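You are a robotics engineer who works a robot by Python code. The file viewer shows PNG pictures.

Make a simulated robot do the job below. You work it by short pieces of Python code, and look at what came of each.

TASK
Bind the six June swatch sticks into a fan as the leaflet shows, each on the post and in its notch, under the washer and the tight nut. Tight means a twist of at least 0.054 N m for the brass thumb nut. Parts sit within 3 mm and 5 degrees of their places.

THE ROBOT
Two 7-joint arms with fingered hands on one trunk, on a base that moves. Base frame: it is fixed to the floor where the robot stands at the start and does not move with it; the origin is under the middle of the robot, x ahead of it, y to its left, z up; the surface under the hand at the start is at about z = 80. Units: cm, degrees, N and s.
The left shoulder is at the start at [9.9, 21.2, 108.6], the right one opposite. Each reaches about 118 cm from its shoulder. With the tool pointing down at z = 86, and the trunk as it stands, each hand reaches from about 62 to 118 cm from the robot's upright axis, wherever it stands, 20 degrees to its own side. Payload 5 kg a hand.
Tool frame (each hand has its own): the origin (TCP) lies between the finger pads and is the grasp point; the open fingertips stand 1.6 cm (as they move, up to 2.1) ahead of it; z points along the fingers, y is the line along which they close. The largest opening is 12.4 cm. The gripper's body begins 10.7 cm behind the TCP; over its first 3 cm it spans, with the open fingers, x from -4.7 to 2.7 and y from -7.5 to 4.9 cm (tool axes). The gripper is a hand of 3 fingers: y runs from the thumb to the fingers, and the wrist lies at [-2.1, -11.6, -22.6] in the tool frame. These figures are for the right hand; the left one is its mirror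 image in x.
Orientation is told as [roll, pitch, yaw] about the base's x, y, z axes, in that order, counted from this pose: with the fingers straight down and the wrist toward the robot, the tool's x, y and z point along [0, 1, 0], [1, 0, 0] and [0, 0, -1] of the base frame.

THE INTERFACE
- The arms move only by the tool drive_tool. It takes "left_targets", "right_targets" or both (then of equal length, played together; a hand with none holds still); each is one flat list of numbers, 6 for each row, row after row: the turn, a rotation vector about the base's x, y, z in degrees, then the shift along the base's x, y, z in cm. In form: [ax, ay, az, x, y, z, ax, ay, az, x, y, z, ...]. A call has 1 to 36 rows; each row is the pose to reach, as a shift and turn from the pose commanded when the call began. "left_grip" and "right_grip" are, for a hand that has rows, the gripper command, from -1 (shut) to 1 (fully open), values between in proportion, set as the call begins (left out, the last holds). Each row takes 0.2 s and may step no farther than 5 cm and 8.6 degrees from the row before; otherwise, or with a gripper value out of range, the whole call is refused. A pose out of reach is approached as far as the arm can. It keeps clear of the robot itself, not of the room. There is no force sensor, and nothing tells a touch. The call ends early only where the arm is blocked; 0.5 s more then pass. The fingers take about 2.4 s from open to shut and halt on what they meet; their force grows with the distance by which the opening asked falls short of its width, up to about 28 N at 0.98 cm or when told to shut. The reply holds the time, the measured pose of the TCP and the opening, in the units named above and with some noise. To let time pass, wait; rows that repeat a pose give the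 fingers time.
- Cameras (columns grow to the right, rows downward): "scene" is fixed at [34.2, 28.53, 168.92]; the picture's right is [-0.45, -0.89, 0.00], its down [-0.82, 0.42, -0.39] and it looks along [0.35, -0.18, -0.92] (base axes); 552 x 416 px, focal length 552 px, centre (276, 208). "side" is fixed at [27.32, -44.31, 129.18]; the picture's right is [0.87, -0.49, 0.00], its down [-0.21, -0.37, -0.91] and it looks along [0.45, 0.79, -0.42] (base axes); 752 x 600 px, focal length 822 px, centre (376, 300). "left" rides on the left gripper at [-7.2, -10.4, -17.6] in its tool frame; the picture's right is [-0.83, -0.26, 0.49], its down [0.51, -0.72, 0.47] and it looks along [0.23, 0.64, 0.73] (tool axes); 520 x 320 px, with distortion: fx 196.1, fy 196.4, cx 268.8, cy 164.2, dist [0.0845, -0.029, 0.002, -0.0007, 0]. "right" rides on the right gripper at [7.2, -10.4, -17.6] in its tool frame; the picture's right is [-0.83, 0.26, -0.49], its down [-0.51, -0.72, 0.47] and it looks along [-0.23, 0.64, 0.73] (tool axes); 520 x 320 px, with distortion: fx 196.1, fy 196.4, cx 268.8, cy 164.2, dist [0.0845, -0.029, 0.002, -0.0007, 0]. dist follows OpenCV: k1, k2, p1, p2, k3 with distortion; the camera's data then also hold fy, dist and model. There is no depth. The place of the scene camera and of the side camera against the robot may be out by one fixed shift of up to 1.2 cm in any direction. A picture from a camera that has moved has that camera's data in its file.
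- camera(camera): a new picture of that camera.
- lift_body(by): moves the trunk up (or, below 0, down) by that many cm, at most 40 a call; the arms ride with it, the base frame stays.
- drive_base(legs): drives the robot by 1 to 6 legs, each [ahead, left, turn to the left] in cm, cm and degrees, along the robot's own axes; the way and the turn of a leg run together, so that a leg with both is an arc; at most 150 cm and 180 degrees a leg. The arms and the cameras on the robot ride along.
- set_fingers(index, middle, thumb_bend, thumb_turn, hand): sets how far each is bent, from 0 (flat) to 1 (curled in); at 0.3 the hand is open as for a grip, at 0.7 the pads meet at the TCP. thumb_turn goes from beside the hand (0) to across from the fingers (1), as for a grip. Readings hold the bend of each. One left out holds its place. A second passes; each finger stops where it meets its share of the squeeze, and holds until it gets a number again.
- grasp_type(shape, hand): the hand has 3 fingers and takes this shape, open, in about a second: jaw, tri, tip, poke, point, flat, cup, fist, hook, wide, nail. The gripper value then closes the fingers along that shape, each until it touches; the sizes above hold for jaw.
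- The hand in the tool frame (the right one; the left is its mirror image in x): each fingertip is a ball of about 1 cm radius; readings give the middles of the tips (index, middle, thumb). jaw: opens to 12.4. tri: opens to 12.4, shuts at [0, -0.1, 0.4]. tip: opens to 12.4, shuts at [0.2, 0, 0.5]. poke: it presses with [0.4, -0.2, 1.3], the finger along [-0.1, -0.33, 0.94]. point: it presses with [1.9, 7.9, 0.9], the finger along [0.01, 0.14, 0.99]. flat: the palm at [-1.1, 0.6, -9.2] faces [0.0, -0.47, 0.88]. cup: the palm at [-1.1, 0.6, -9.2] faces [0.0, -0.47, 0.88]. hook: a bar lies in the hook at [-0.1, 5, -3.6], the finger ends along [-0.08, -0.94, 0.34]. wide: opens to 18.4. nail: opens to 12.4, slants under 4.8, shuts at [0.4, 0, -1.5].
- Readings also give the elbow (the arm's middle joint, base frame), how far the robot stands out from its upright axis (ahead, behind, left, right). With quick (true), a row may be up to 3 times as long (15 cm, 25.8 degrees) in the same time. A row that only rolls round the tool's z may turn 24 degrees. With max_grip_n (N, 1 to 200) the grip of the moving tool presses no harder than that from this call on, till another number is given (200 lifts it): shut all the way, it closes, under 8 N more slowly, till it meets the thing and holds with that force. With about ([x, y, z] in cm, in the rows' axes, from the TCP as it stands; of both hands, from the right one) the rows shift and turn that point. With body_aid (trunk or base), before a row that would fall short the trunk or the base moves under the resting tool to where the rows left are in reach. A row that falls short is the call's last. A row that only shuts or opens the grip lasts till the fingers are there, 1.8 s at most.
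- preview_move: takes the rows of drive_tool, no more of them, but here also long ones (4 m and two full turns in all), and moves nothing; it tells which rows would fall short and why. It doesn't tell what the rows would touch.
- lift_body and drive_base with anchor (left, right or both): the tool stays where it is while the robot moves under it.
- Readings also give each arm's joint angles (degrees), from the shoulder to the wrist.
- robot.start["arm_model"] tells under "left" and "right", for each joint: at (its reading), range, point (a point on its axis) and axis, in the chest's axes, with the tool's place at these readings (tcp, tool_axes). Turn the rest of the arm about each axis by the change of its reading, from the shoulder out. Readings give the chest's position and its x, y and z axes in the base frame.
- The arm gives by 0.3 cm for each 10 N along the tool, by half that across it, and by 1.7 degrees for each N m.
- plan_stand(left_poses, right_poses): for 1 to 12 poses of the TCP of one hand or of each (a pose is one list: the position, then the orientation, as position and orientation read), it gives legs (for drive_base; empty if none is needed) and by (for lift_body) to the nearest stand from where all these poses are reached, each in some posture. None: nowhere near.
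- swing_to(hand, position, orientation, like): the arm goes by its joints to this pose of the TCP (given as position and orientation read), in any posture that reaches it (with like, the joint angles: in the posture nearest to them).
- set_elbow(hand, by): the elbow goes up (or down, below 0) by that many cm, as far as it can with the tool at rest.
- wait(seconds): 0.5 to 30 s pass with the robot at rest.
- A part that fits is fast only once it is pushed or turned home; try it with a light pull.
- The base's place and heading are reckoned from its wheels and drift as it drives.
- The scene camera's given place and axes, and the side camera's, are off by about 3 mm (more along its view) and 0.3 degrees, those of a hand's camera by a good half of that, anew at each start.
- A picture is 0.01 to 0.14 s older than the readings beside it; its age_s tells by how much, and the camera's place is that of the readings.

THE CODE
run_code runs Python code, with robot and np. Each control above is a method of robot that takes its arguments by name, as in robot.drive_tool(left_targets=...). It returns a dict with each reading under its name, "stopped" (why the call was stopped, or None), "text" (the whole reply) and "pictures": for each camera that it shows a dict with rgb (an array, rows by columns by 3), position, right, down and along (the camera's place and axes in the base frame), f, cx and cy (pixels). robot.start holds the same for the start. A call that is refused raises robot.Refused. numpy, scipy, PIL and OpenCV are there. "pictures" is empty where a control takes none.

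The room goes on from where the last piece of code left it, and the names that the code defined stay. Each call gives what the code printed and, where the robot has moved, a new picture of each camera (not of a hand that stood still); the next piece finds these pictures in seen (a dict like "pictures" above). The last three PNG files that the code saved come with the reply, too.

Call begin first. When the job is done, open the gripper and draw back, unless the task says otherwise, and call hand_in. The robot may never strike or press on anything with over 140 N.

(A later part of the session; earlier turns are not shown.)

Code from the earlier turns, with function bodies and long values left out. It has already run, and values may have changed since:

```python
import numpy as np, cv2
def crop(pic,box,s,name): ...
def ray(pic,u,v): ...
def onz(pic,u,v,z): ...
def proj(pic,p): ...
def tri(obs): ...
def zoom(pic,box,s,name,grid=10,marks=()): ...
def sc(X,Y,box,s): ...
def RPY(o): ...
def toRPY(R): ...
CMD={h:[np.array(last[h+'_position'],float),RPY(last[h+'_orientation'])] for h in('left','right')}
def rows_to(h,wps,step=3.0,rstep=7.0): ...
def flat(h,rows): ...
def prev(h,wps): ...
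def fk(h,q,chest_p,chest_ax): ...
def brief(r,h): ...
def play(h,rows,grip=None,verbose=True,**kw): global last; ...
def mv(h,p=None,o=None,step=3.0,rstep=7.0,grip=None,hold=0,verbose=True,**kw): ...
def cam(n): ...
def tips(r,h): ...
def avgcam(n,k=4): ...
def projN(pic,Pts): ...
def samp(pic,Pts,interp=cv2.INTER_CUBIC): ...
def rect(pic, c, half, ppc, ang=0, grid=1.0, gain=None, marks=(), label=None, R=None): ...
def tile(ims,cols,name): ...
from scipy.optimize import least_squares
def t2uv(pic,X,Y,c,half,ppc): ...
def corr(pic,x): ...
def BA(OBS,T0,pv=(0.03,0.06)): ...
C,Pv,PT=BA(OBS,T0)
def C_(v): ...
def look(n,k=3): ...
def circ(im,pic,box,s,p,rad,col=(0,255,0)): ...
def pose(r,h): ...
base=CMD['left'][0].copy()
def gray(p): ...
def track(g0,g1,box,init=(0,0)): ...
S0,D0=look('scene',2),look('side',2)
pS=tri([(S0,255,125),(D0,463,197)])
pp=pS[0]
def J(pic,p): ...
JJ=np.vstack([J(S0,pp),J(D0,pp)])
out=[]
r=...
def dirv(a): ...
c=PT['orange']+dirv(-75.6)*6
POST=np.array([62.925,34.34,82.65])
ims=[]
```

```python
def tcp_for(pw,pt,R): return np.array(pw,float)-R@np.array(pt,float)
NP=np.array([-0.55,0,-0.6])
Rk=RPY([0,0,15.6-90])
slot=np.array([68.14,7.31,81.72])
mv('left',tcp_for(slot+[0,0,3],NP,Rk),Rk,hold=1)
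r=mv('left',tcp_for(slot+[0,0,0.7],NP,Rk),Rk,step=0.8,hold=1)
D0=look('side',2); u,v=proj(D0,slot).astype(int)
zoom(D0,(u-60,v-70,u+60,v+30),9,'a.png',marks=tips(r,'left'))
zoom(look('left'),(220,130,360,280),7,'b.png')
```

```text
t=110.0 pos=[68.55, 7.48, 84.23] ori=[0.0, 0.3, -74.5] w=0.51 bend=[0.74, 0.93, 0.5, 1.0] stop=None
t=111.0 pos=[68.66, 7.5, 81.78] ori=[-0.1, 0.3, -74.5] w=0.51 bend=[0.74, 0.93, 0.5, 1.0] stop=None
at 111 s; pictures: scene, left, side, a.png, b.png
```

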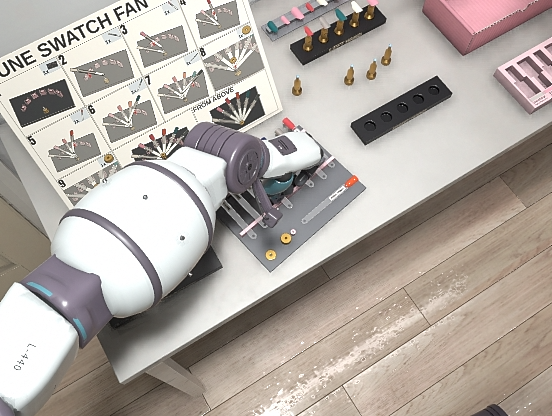

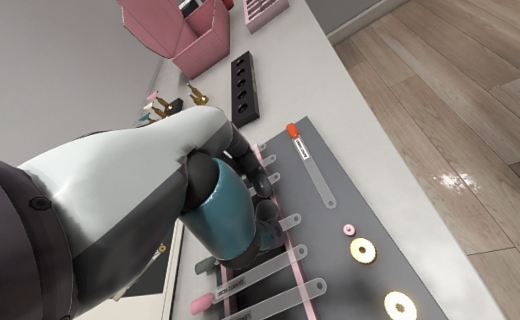

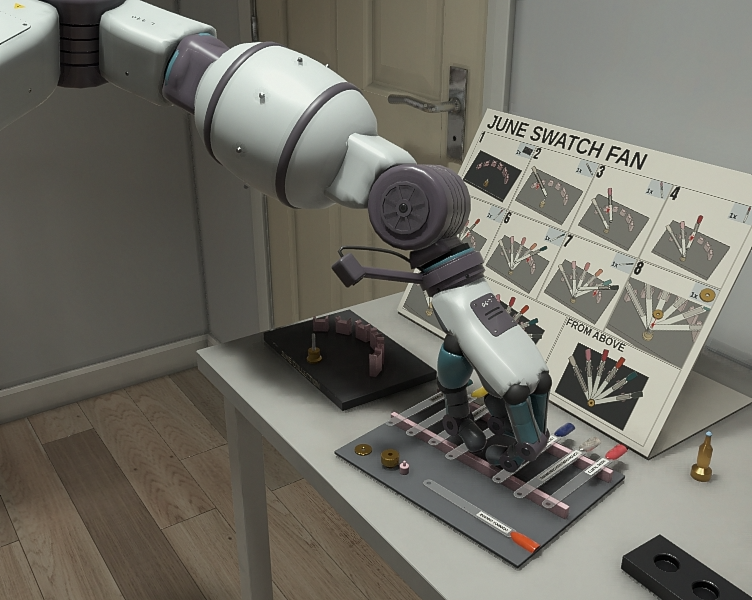

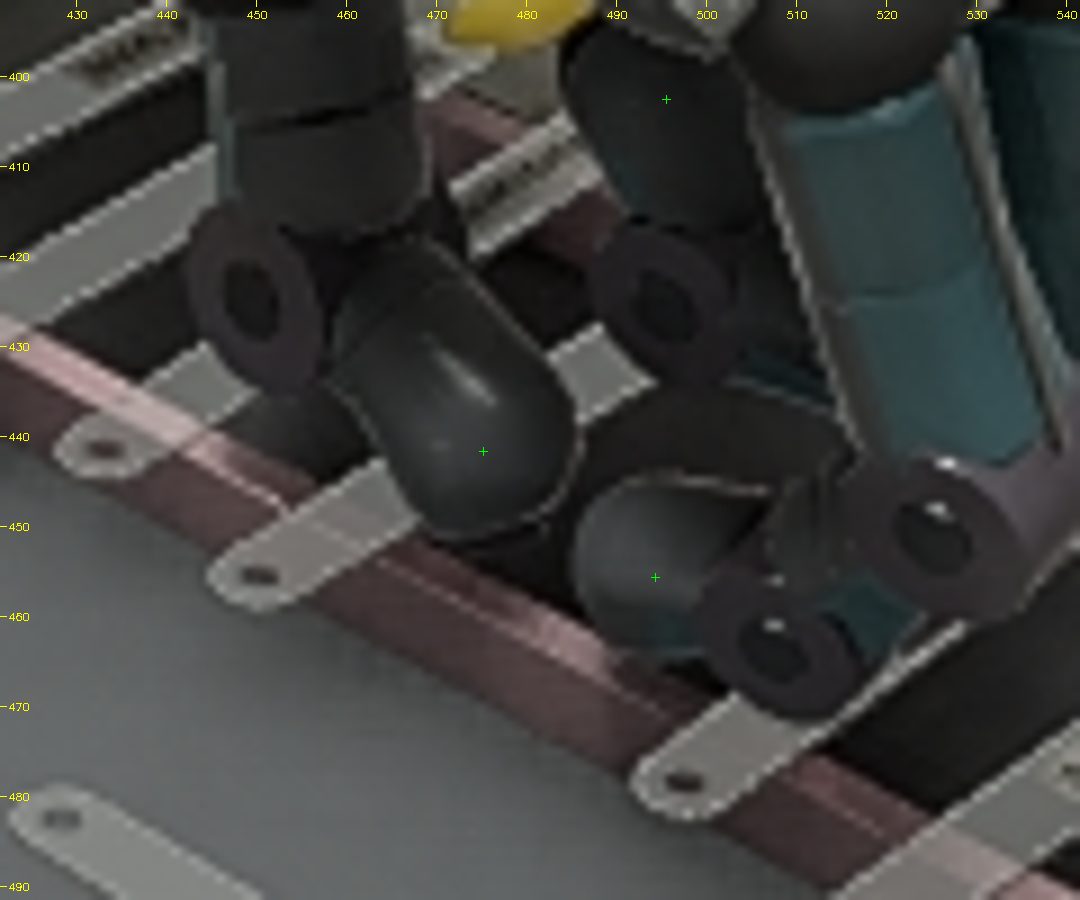

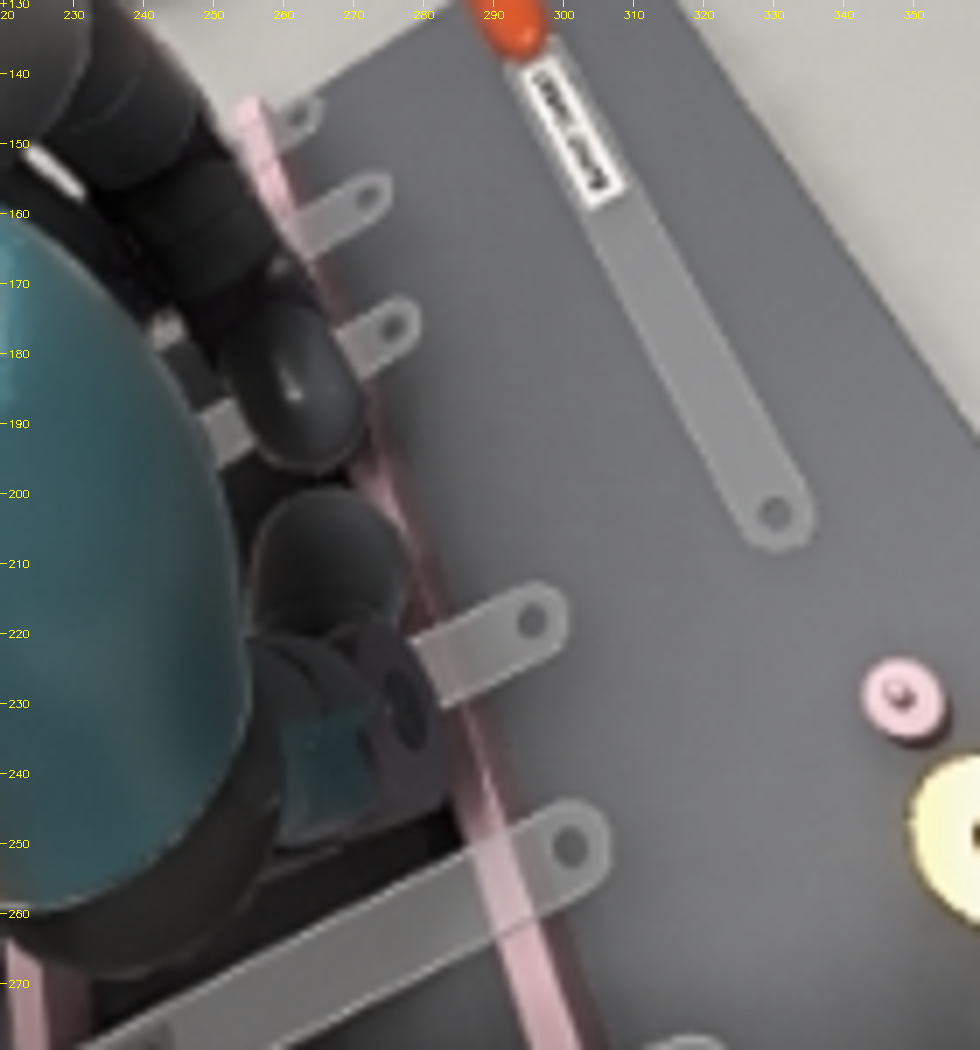

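```python
g0=gray(D0); boxes={'th':(462,424,480,444),'ix':(500,456,517,469),'palm':(482,305,512,340)}
ini={k:np.zeros(2) for k in boxes}
p0=CMD['left'][0].copy(); sc_=J(D0,slot)[1,2]; print(sc_)
out=[]
for dz in np.arange(0.2,1.15,0.1):
    r=mv('left',p0-[0,0,dz],verbose=False); g=gray(look('side',2))
    row=[CMD['left'][0][2],r['left_position'][2]]
    for k,b in boxes.items():
        try: ini[k]=track(g0,g,b,ini[k]+[0,0.5])
        except Exception as e: pass
        row+=[ini[k][0],ini[k][1]/-sc_]
    out.append(row+[r['left_fingertips'][0][2],r['left_fingertips'][2][2]])
    if len(out)>2 and abs(row[1]-row[0])>0.3: break
print(np.round(out,2))
zoom(look('side'),(u-60,v-70,u+60,v+30),9,'a.png')
mv('left',p0+[0,0,2])
```

```text
-8.46449271784877
[[81.62 81.66 -0.31  0.14 -0.45  0.11 -0.24  0.23 -1.41 -1.51]
 [81.52 81.63 -0.3   0.26 -1.36  0.21 -0.32  0.37 -1.41 -1.51]
 [81.42 81.44  0.44  0.44 -3.6   0.28 -0.36  0.49 -1.41 -1.51]
 [81.32 81.51  0.41  0.54 -3.84  0.32 -0.4   0.61 -1.41 -1.51]
 [81.22 81.31  0.44  0.6  -3.84  0.32 -0.33  0.69 -1.41 -1.51]
 [81.12 81.27  0.42  0.62 -3.84  0.32 -0.31  0.72 -1.53 -1.51]
 [81.02 81.27  0.41  0.63 -3.84  0.32 -0.29  0.75 -1.53 -1.51]
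 [80.92 81.28  0.62  0.65 -3.84  0.32 -0.22  0.76 -1.41 -1.51]]
t=115.5 pos=[68.63, 7.49, 83.85] ori=[0.1, 0.3, -74.5] w=0.58 bend=[0.74, 0.93, 0.51, 1.0] stop=None
at 115 s; pictures: scene, left, side, a.png
```

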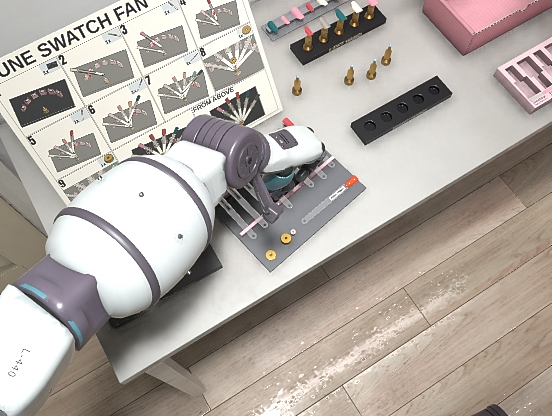

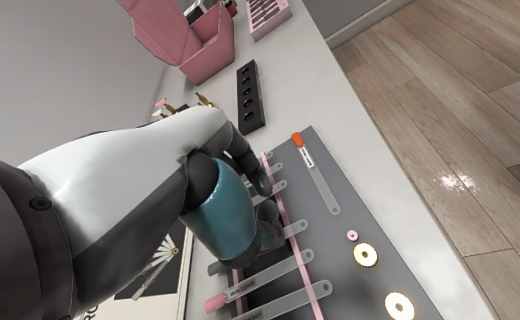

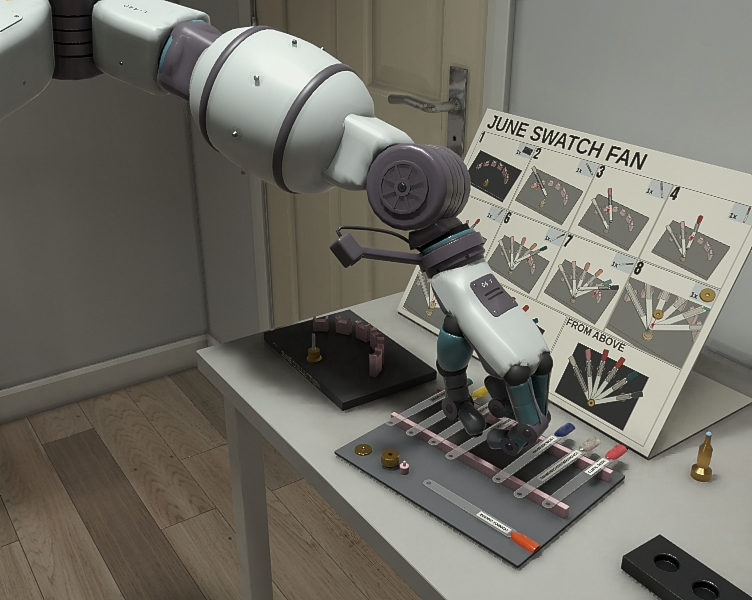

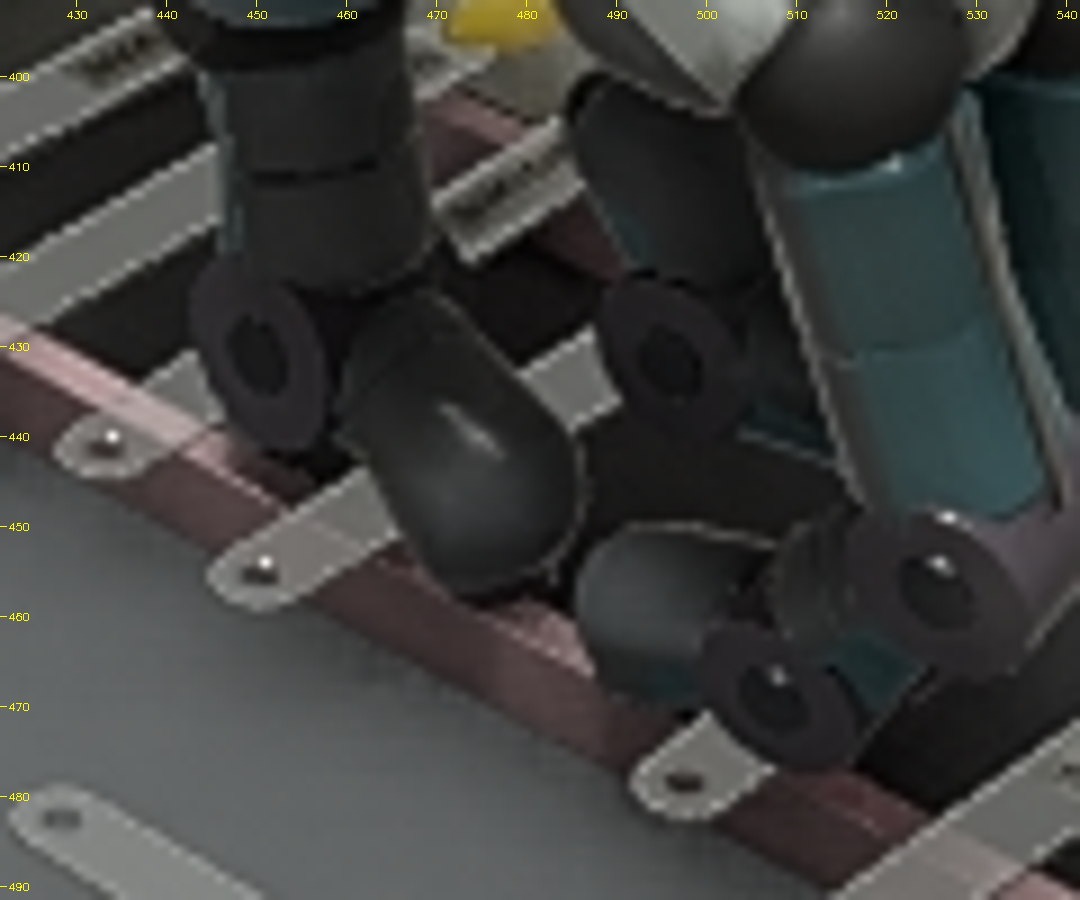

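```python
NP=np.array([-0.55,0.08,-0.44])
ST={'teal':(PT['teal'],14.3),'yel':(PT['yel'],15.3),'pink':(PT['pink'],16.6),'slate':(PT['slate'],14.1),'navy':(PT['navy'],16.6),'champ':(PT['champ'],14.4),'coral':(PT['coral'],14.9)}
def grasp_pose(name,rg=5.0,z=81.72,dyaw=0):
    hole,a=ST[name]; R=RPY([0,0,a-90+dyaw]); pw=np.array(hole)+dirv(a)*rg; pw[2]=z
    return tcp_for(pw,NP,R),R
pg,Rg=grasp_pose('champ'); print(pg)
mv('left',pg+[0,0,3],Rg,grip=-0.83,hold=2)
r=mv('left',pg+[0,0,0.6],Rg,step=0.8,hold=1); print(r['left_fingertips'],r['left_joint angles'])
def views(c,ang,half=(4,4),ppc=45,name='a.png',cams=('left','side','scene'),marks=(),gain=None):
    pics={n:look(n) for n in cams}
    tile([rect(pics[n],c,half,ppc,ang=ang,label=n,marks=marks,gain=gain) for n in cams],len(cams),name); return pics
pp=views(ST['champ'][0]+dirv(14.4)*3,14.4,half=(5,4))
u,v=proj(pp['side'],pg).astype(int)
zoom(pp['side'],(u-60,v-60,u+60,v+40),9,'b.png',marks=tips(r,'left'))
```

```text
[73.382  3.041 81.28 ]
t=116.8 pos=[73.33, 3.14, 84.33] ori=[0.0, 0.2, -75.5] w=0.89 bend=[0.73, 0.93, 0.5, 1.0] stop=None
t=117.8 pos=[73.41, 2.99, 81.81] ori=[0.0, 0.2, -75.5] w=0.89 bend=[0.73, 0.93, 0.5, 1.0] stop=None
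[[-0.44, 1.5, -1.42], [1.35, -0.34, -5.75], [-0.29, -1.65, -1.58]] [-36.6, 141.4, 61.2, 102.5, 117.3, -35.8, -27.8]
at 118 s; pictures: scene, left, side, a.png, b.png
```

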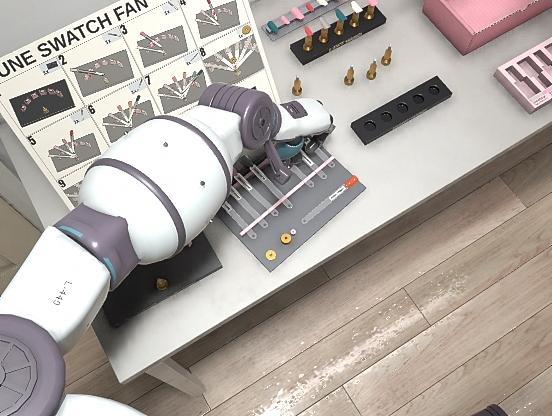

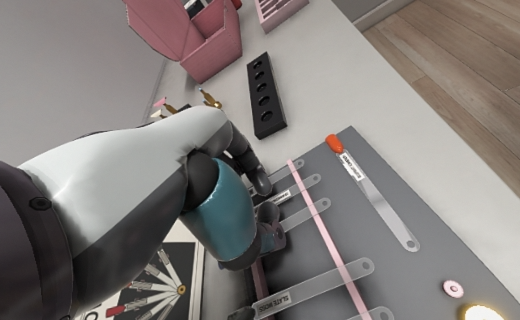

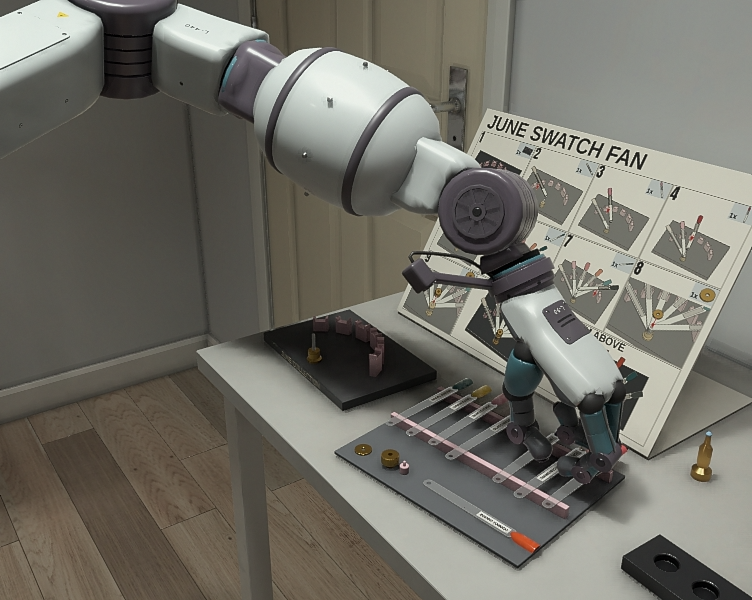

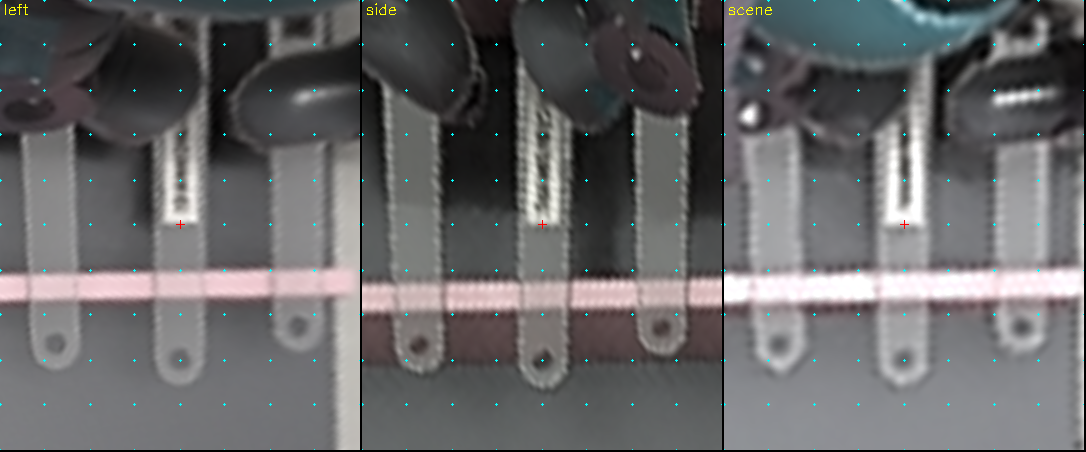

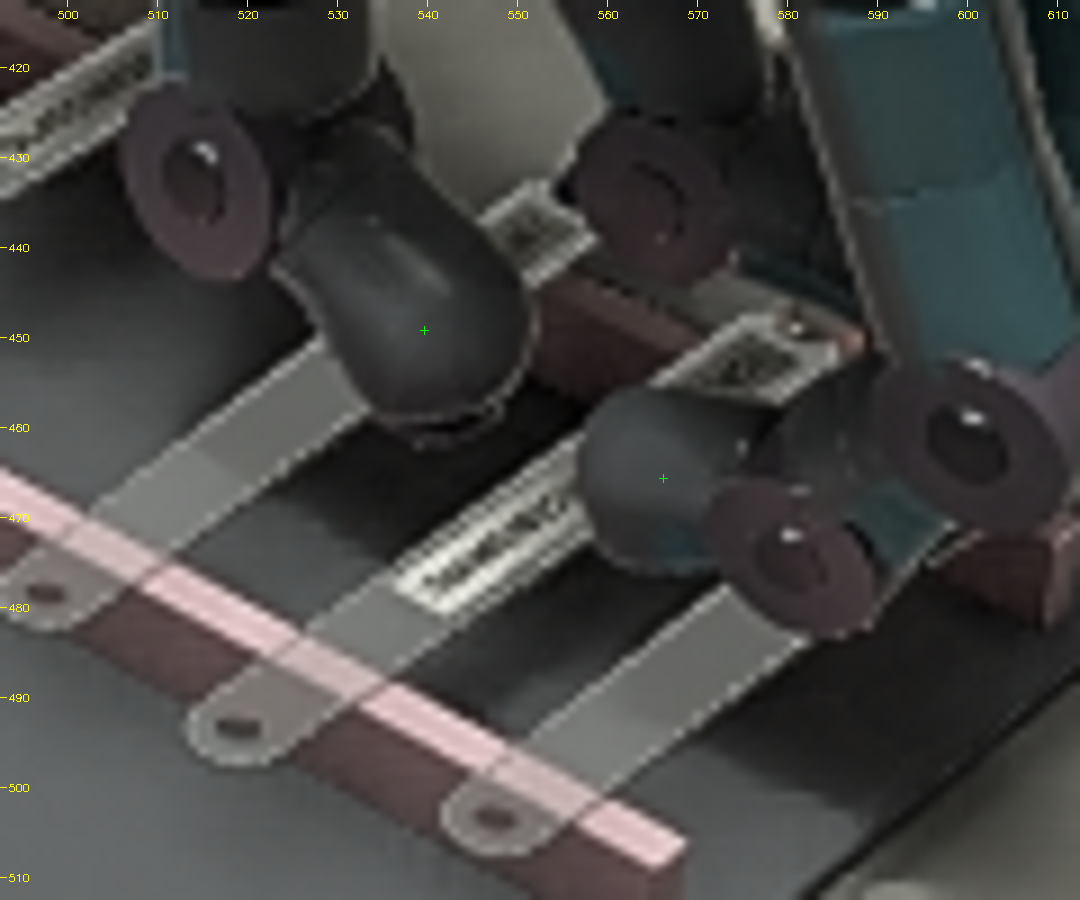

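```python
r=mv('left',grip=-0.80,hold=2); print(r['left_fingertips'])
r=mv('left',pg+[0,0,-0.13],Rg,step=0.25,hold=1); print(r['left_fingertips'])
c=ST['champ'][0]+dirv(14.4)*3
p1={n:look(n) for n in('left','side')}
r=mv('left',grip=-1,hold=6,max_grip_n=5); print(r['left_fingertips'])
p2={n:look(n) for n in('left','side')}
tile([rect(p[n],c,(5,4),45,ang=14.4,label=n) for p in(p1,p2) for n in('left','side')],2,'a.png')
zoom(p2['side'],(u-60,v-60,u+60,v+40),9,'b.png',marks=tips(r,'left'))
```

```text
t=118.6 pos=[73.4, 3.0, 81.84] ori=[0.0, 0.2, -75.5] w=1.04 bend=[0.73, 0.93, 0.5, 1.0] stop=None
[[-0.46, 1.61, -1.47], [1.35, -0.34, -5.75], [-0.27, -1.69, -1.55]]
t=119.7 pos=[73.4, 3.05, 81.33] ori=[0.0, 0.1, -75.5] w=1.12 bend=[0.73, 0.93, 0.5, 1.0] stop=None
[[-0.46, 1.61, -1.47], [1.35, -0.34, -5.75], [-0.27, -1.69, -1.55]]
t=121.7 pos=[73.31, 3.06, 81.32] ori=[0.0, 0.2, -75.5] w=0.48 bend=[0.74, 0.99, 0.5, 1.0] stop=None
[[-0.55, 1.21, -1.36], [1.37, -0.42, -6.79], [-0.31, -1.45, -1.63]]
at 122 s; pictures: scene, left, side, a.png, b.png
```

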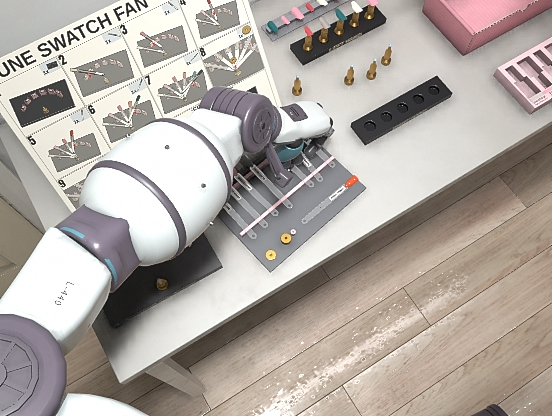

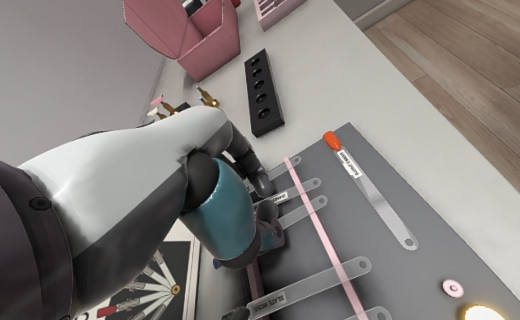

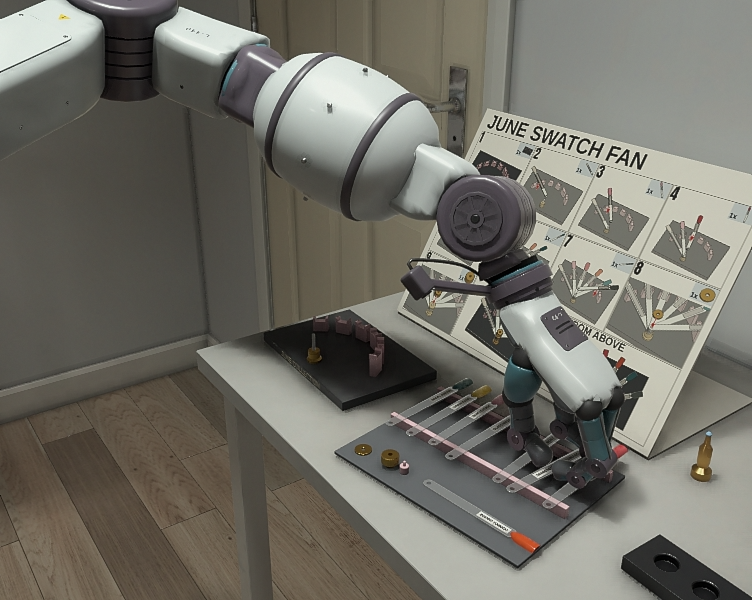

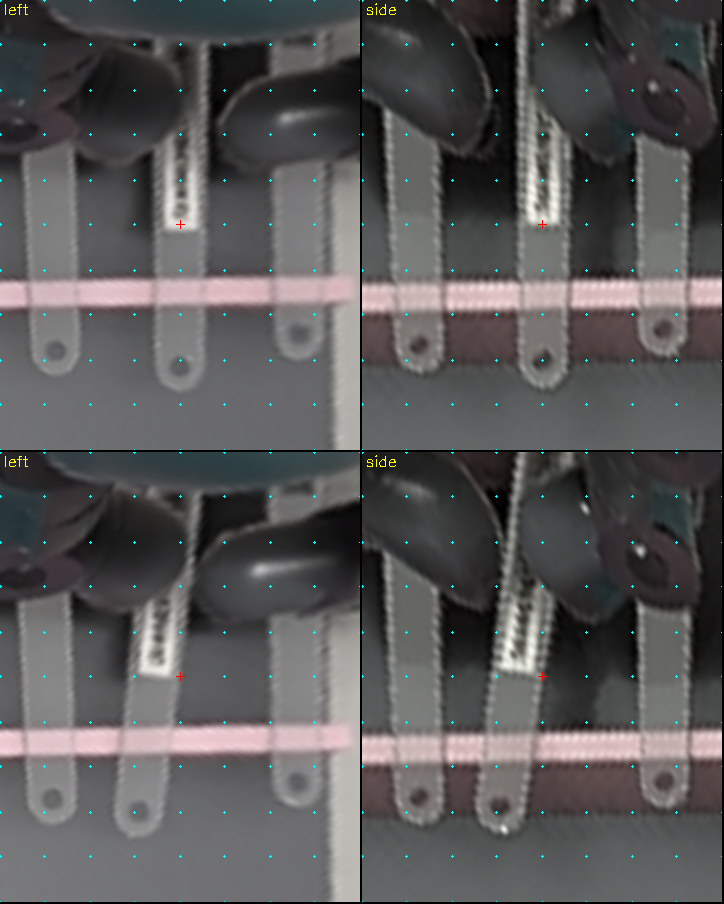

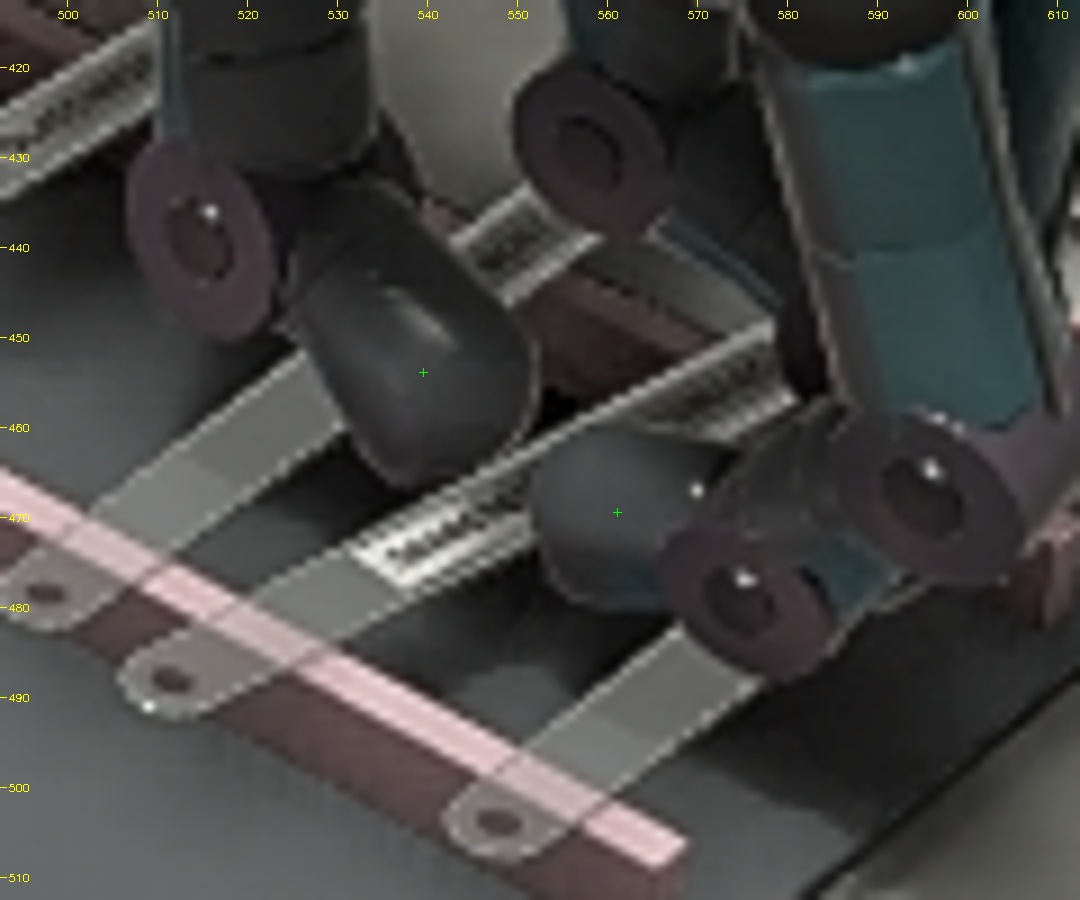

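```python
r=mv('left',pg+[0,0,0.6],Rg,step=0.2)
r=mv('left',pg+[0,0,3.0],Rg,step=0.8,hold=1); print(r['left_fingertips'])
pp=views(c+[0,0,3.0],14.4,half=(10,4),ppc=45)
u,v=proj(pp['side'],pg+[0,0,3]).astype(int)
zoom(pp['side'],(u-70,v-60,u+70,v+50),8,'b.png')
```

```text
t=122.9 pos=[73.41, 2.95, 81.94] ori=[0.0, 0.2, -75.5] w=0.48 bend=[0.74, 0.99, 0.5, 1.0] stop=None
t=123.9 pos=[73.24, 3.1, 84.31] ori=[0.0, 0.2, -75.5] w=0.48 bend=[0.74, 0.99, 0.5, 1.0] stop=None
[[-0.55, 1.21, -1.36], [1.37, -0.42, -6.79], [-0.31, -1.45, -1.63]]
at 124 s; pictures: scene, left, side, a.png, b.png
```

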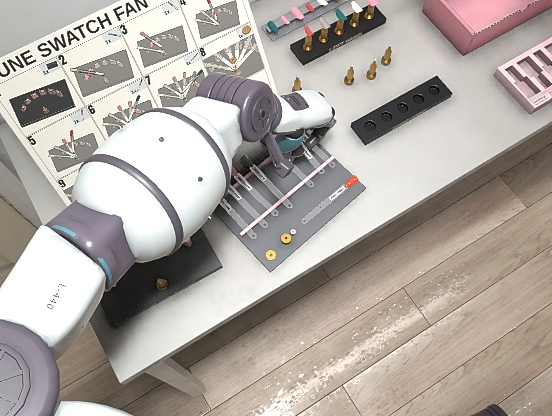

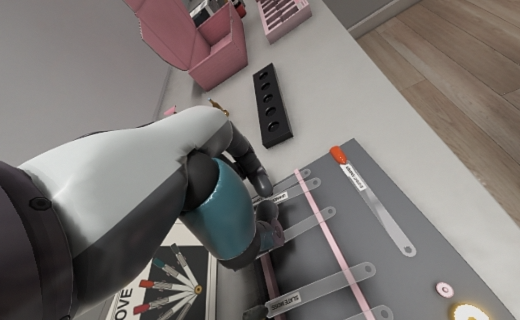

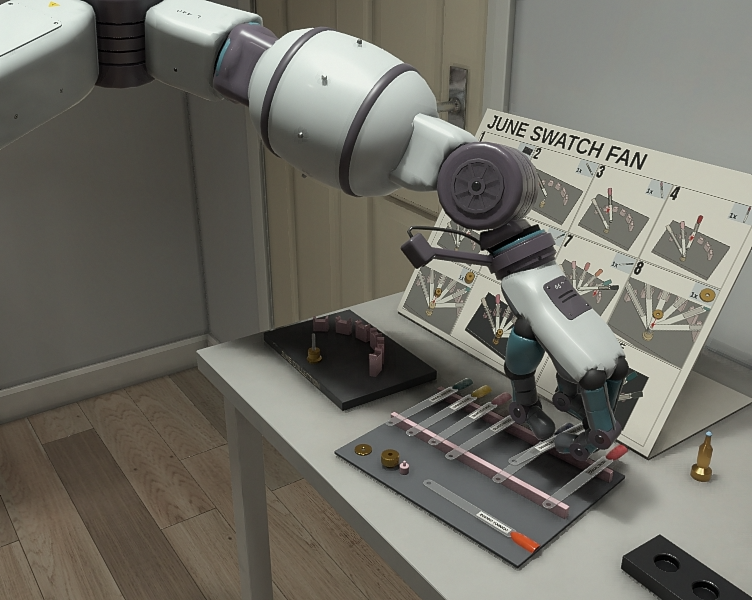

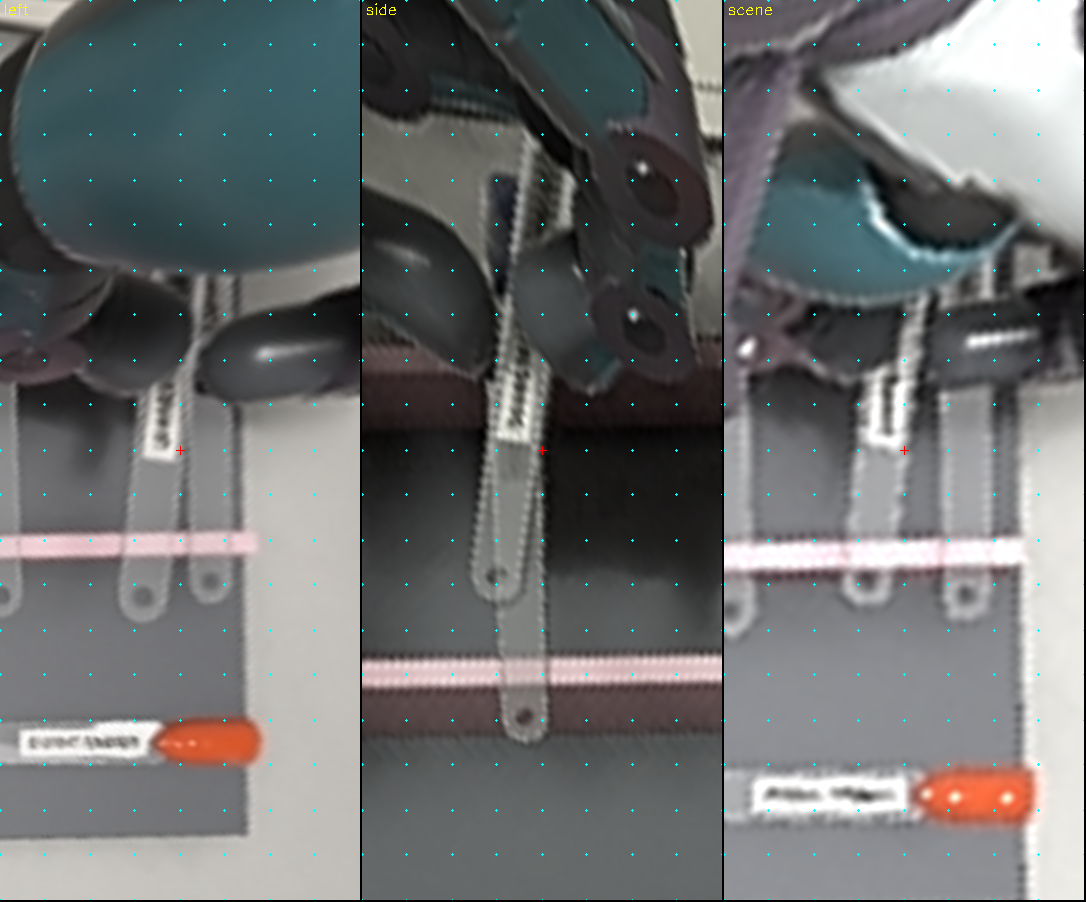

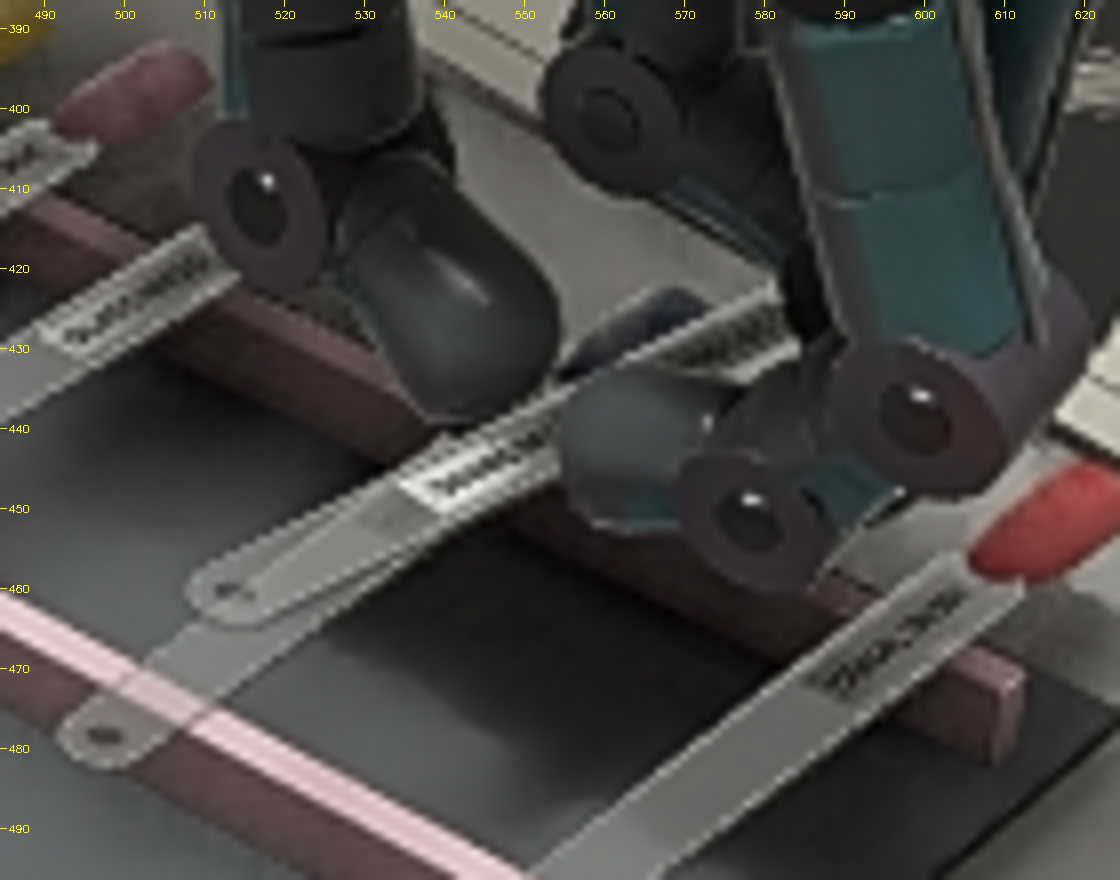

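```python
HT=np.array([-5.50,-0.88,-0.64])   # hole (top face) in tool frame
DY=7.3
def hover_pose(k,z,off=(0,0)):
    R=RPY([0,0,58.4-22*k-90+DY])
    return tcp_for([POST[0]+off[0],POST[1]+off[1],z],HT,R),R
mv('left',CMD['left'][0]+[0,0,4],step=1.0)
ph,Rh=hover_pose(0,86.0)
mv('left',ph+[0,0,2.5],Rh,step=1.5,rstep=3)
r=mv('left',ph,Rh,step=0.8,hold=1); print(r['left_fingertips'],r['left_joint angles'])
pp=views(np.r_[POST[:2],86.0]+dirv(58.4)*5.5,58.4,half=(8.5,3),ppc=55)
u,v=proj(pp['side'],np.r_[POST[:2],86]).astype(int)
zoom(pp['side'],(u-40,v-60,u+80,v+45),9,'b.png')
```

```text
t=125.1 pos=[73.34, 2.94, 88.48] ori=[0.1, 0.2, -75.5] w=0.48 bend=[0.74, 0.99, 0.5, 1.0] stop=None
t=130.5 pos=[66.07, 39.05, 87.87] ori=[0.3, -0.1, -24.4] w=0.48 bend=[0.74, 0.99, 0.5, 1.0] stop=None
t=131.7 pos=[65.98, 38.9, 85.37] ori=[0.3, 0.2, -24.4] w=0.48 bend=[0.74, 0.99, 0.5, 1.0] stop=None
[[-0.55, 1.21, -1.36], [1.37, -0.42, -6.79], [-0.31, -1.45, -1.63]] [-5.4, 99.3, 36.6, 119.8, 83.9, -45.9, 15.3]
at 132 s; pictures: scene, left, side, a.png, b.png
```

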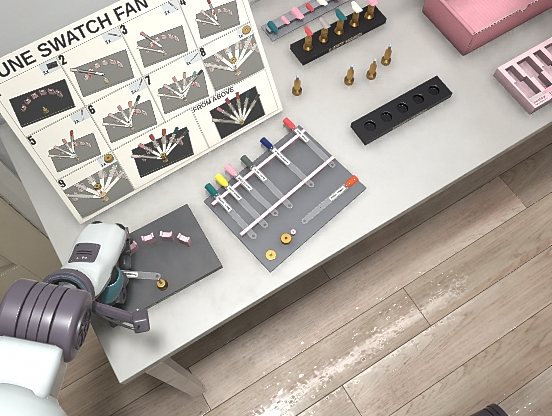

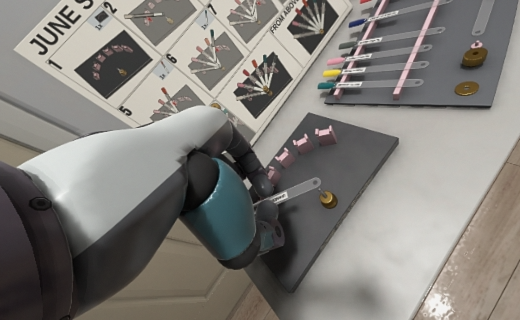

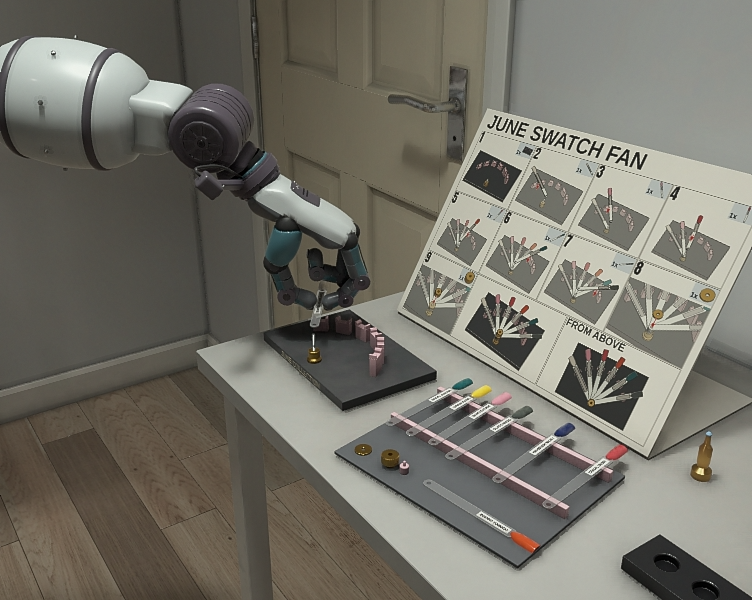

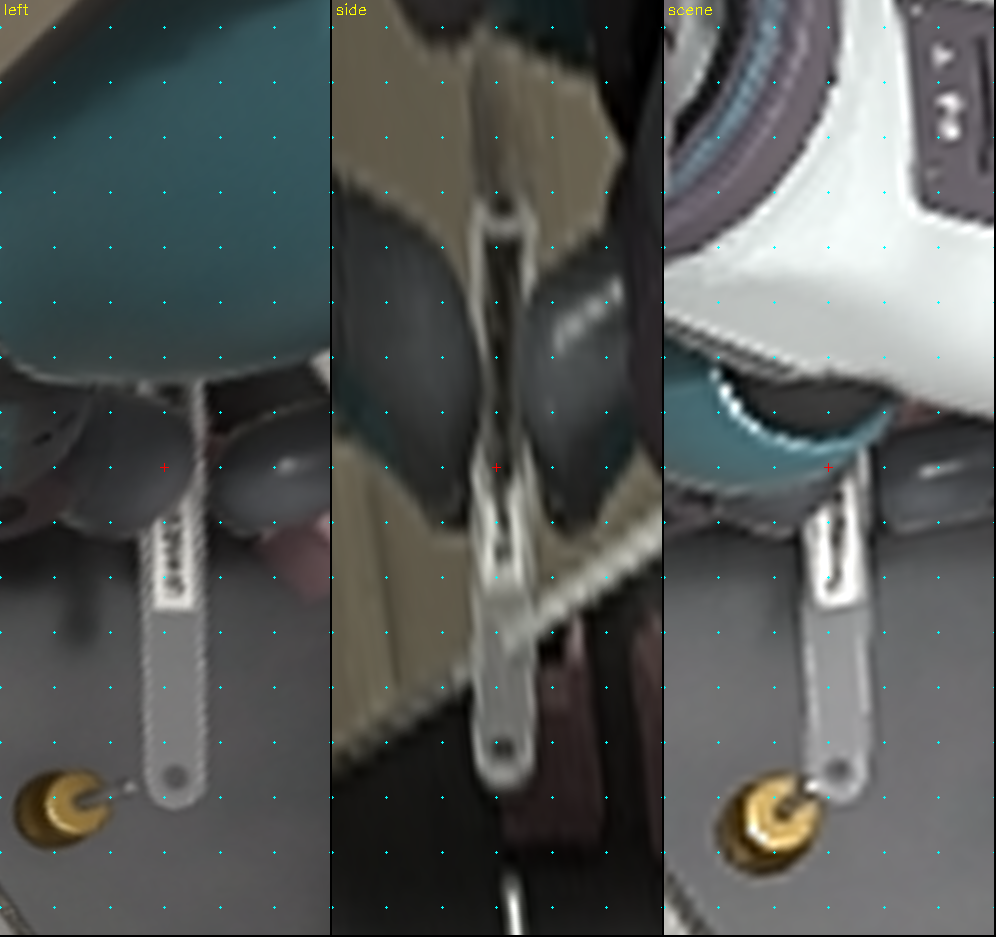

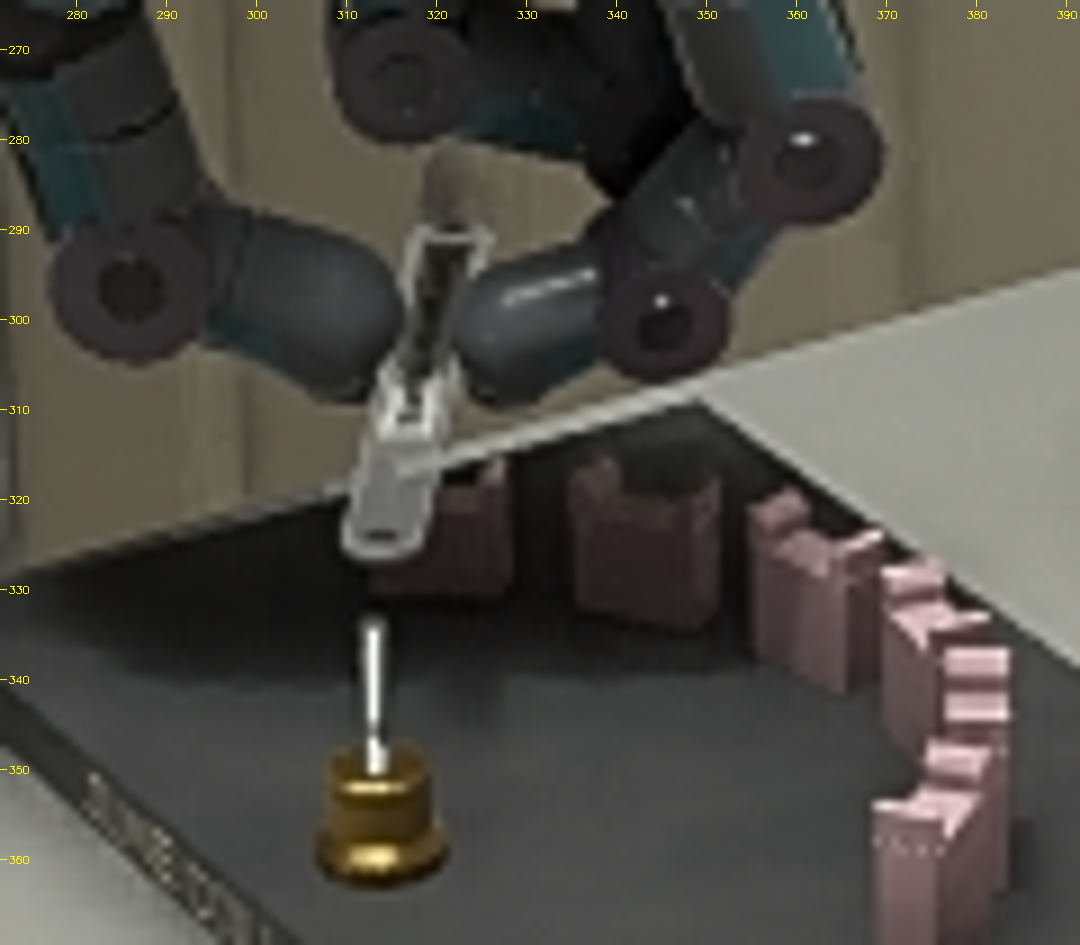

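```python
def ringpts(rs,n=48):
    t=np.arange(n)*2*np.pi/n
    return np.array([[[r*np.cos(a),r*np.sin(a),0] for a in t] for r in rs])
def fitc(pic,c,rin,rout,sign,rng=0.3,chan=(1/3,1/3,1/3),robust=False):
    c=np.array(c,float); best=c
    for rg,st in((rng,0.04),(0.05,0.008)):
        g=np.arange(-rg,rg+1e-9,st); G=np.array([[x,y,0] for x in g for y in g])+best
        def m(rs):
            Pn=G[:,None,:]+ringpts(rs).reshape(1,-1,3)
            return (samp(pic,Pn)@np.array(chan)).reshape(len(G),len(rs),-1).mean(1)
        d=sign*(m(rin)-m(rout))
        s=(np.sign(d)*np.sqrt(np.abs(d))).mean(1) if robust else d.mean(1)
        best=G[np.argmax(s)]
    return best,s.max()
def fit_hole(pic,c,rng=0.3): return fitc(pic,c,[0.06,0.12,0.18],[0.27,0.33,0.39],-1,rng)
def fit_sh(pic,c,rng=0.25): return fitc(pic,c,[0.56,0.63],[0.75,0.82],1,rng,chan=(0.6,0.6,-0.3),robust=True)
def ov(pic,c,cf,rads,label,half=1.1,ppc=130,ang=0,gain='auto'):
    im=rect(pic,c,half,ppc,ang=ang,grid=0.5,label=label,gain=gain); n=im.shape[0]
    d=np.array(cf)-c; X=n/2-0.5-d@dirv(ang+90)*ppc; Y=n/2-0.5-d@dirv(ang)*ppc
    for rr in rads:
        for t in np.arange(0,360,15): cv2.circle(im,(int(round(X+rr*ppc*np.cos(np.radians(t)))),int(round(Y+rr*ppc*np.sin(np.radians(t))))),1,(0,255,0),-1)
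    return im
def shift(pic,d):
    o=dict(pic); o['position']=pic['position']+d; return o
def measure(guess,cams=('left','side','scene'),pics=None,name='a.png',rng=0.3,ref=True):
    pics=pics or {n:look(n) for n in cams}; ims=[]; obs=[]
    if ref:
        s,sc2=fit_sh(pics['left'],POST); ims.append(ov(pics['left'],POST,s,[0.69],'sh'))
        pics['left']=shift(pics['left'],POST-s); print('left cam corr',POST-s)
    for n in cams:
        hh,q=fit_hole(pics[n],guess,rng*(1.8 if n=='side' else 1)); ims.append(ov(pics[n],np.array(guess),hh,[0.225,0.55],n)); obs.append((pics[n],*proj(pics[n],hh)))
        print(n,hh[:2]-POST[:2],round(q,1))
    p,e=tri(obs); print('hole',p,'off',p[:2]-POST[:2],e)
    tile(ims,4,name); return p,pics
for v in('A','B','C','scene0'): print(v,fit_sh(C_(v),POST)[0]-POST)
hp,pp=measure(np.r_[POST[:2]+[0.1,-0.1],86.0])
```

```text
A [-0.028  0.06   0.   ]
B [-0.044  0.02   0.   ]
C [0.012 0.012 0.   ]
scene0 [-0.084  0.004  0.   ]
left cam corr [0.172 0.068 0.   ]
left [ 0.27  -0.162] 36.8
side [0.278 0.262] 53.3
scene [ 0.15  -0.114] 59.8
hole [63.027 34.211 86.225] off [ 0.102 -0.129] [array([0.3, 0.2]), array([ 0. , -0.1]), array([-0.1, -0.2])]
at 132 s; pictures: a.png
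```

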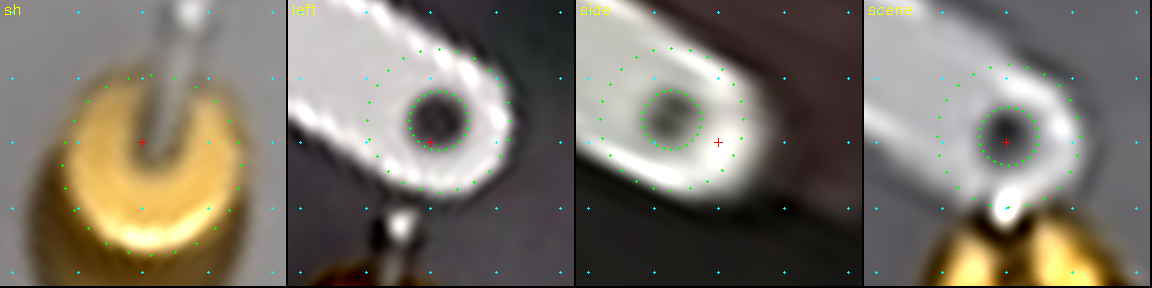

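```python
def fit_edge(pic,c,r0,w=0.2,chan=(0.6,0.6,-0.2),sign=1,fixr=False,it=3,n=72):
    c=np.array(c,float); rad=r0
    for _ in range(it):
        rs=np.arange(r0-w,r0+w,0.01); Pn=c+ringpts(rs,n)
        v=samp(pic,Pn)@np.array(chan); g=-sign*np.gradient(cv2.GaussianBlur(v.astype(np.float32),(1,9),2),axis=0)
        i=g.argmax(0); s=g.max(0); ok=(i>0)&(i<len(rs)-1)&(s>0.3*np.median(s))
        E=Pn[i,np.arange(n),:2][ok]
        f=lambda x:np.r_[np.linalg.norm(E-x[:2],axis=1)-x[2],(x[2]-r0)*(30 if fixr else 0)]
        x=least_squares(f,np.r_[c[:2],rad],loss='cauchy',f_scale=0.02).x; c[:2]=x[:2]; rad=x[2]; w=max(0.12,w*0.7)
    return c,rad,np.mean(np.abs(f(x)[:-1])<0.03)*ok.mean()
ims=[]
for v,p in [(v,C_(v)) for v in('A','B','C','scene0')]+[('now',pp['left'])]:
    s,rad,q=fit_edge(p,POST,0.69); print(v,s-POST,rad,q); ims.append(ov(p,POST,s,[rad],v))
ims.append(ov(C_('side0'),POST,POST,[0.69],'side'))
PTOP=np.r_[POST[:2],84.78]
for v in('A','B','C','scene0','side0'): ims.append(ov(C_(v),PTOP,PTOP,[0.16],v))
tile(ims,4,'a.png')
```

```text
A [-0.025  0.067  0.   ] 0.6510231915029866 0.888888888888889
B [-0.041  0.024  0.   ] 0.6488432420875391 0.9027777777777778
C [0.01  0.021 0.   ] 0.6622972421567483 0.875
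scene0 [-0.061  0.002  0.   ] 0.6514941869876173 0.7916666666666666
now [ 0.004 -0.002  0.   ] 0.6492298293130713 0.8888888888888888
at 132 s; pictures: a.png
```

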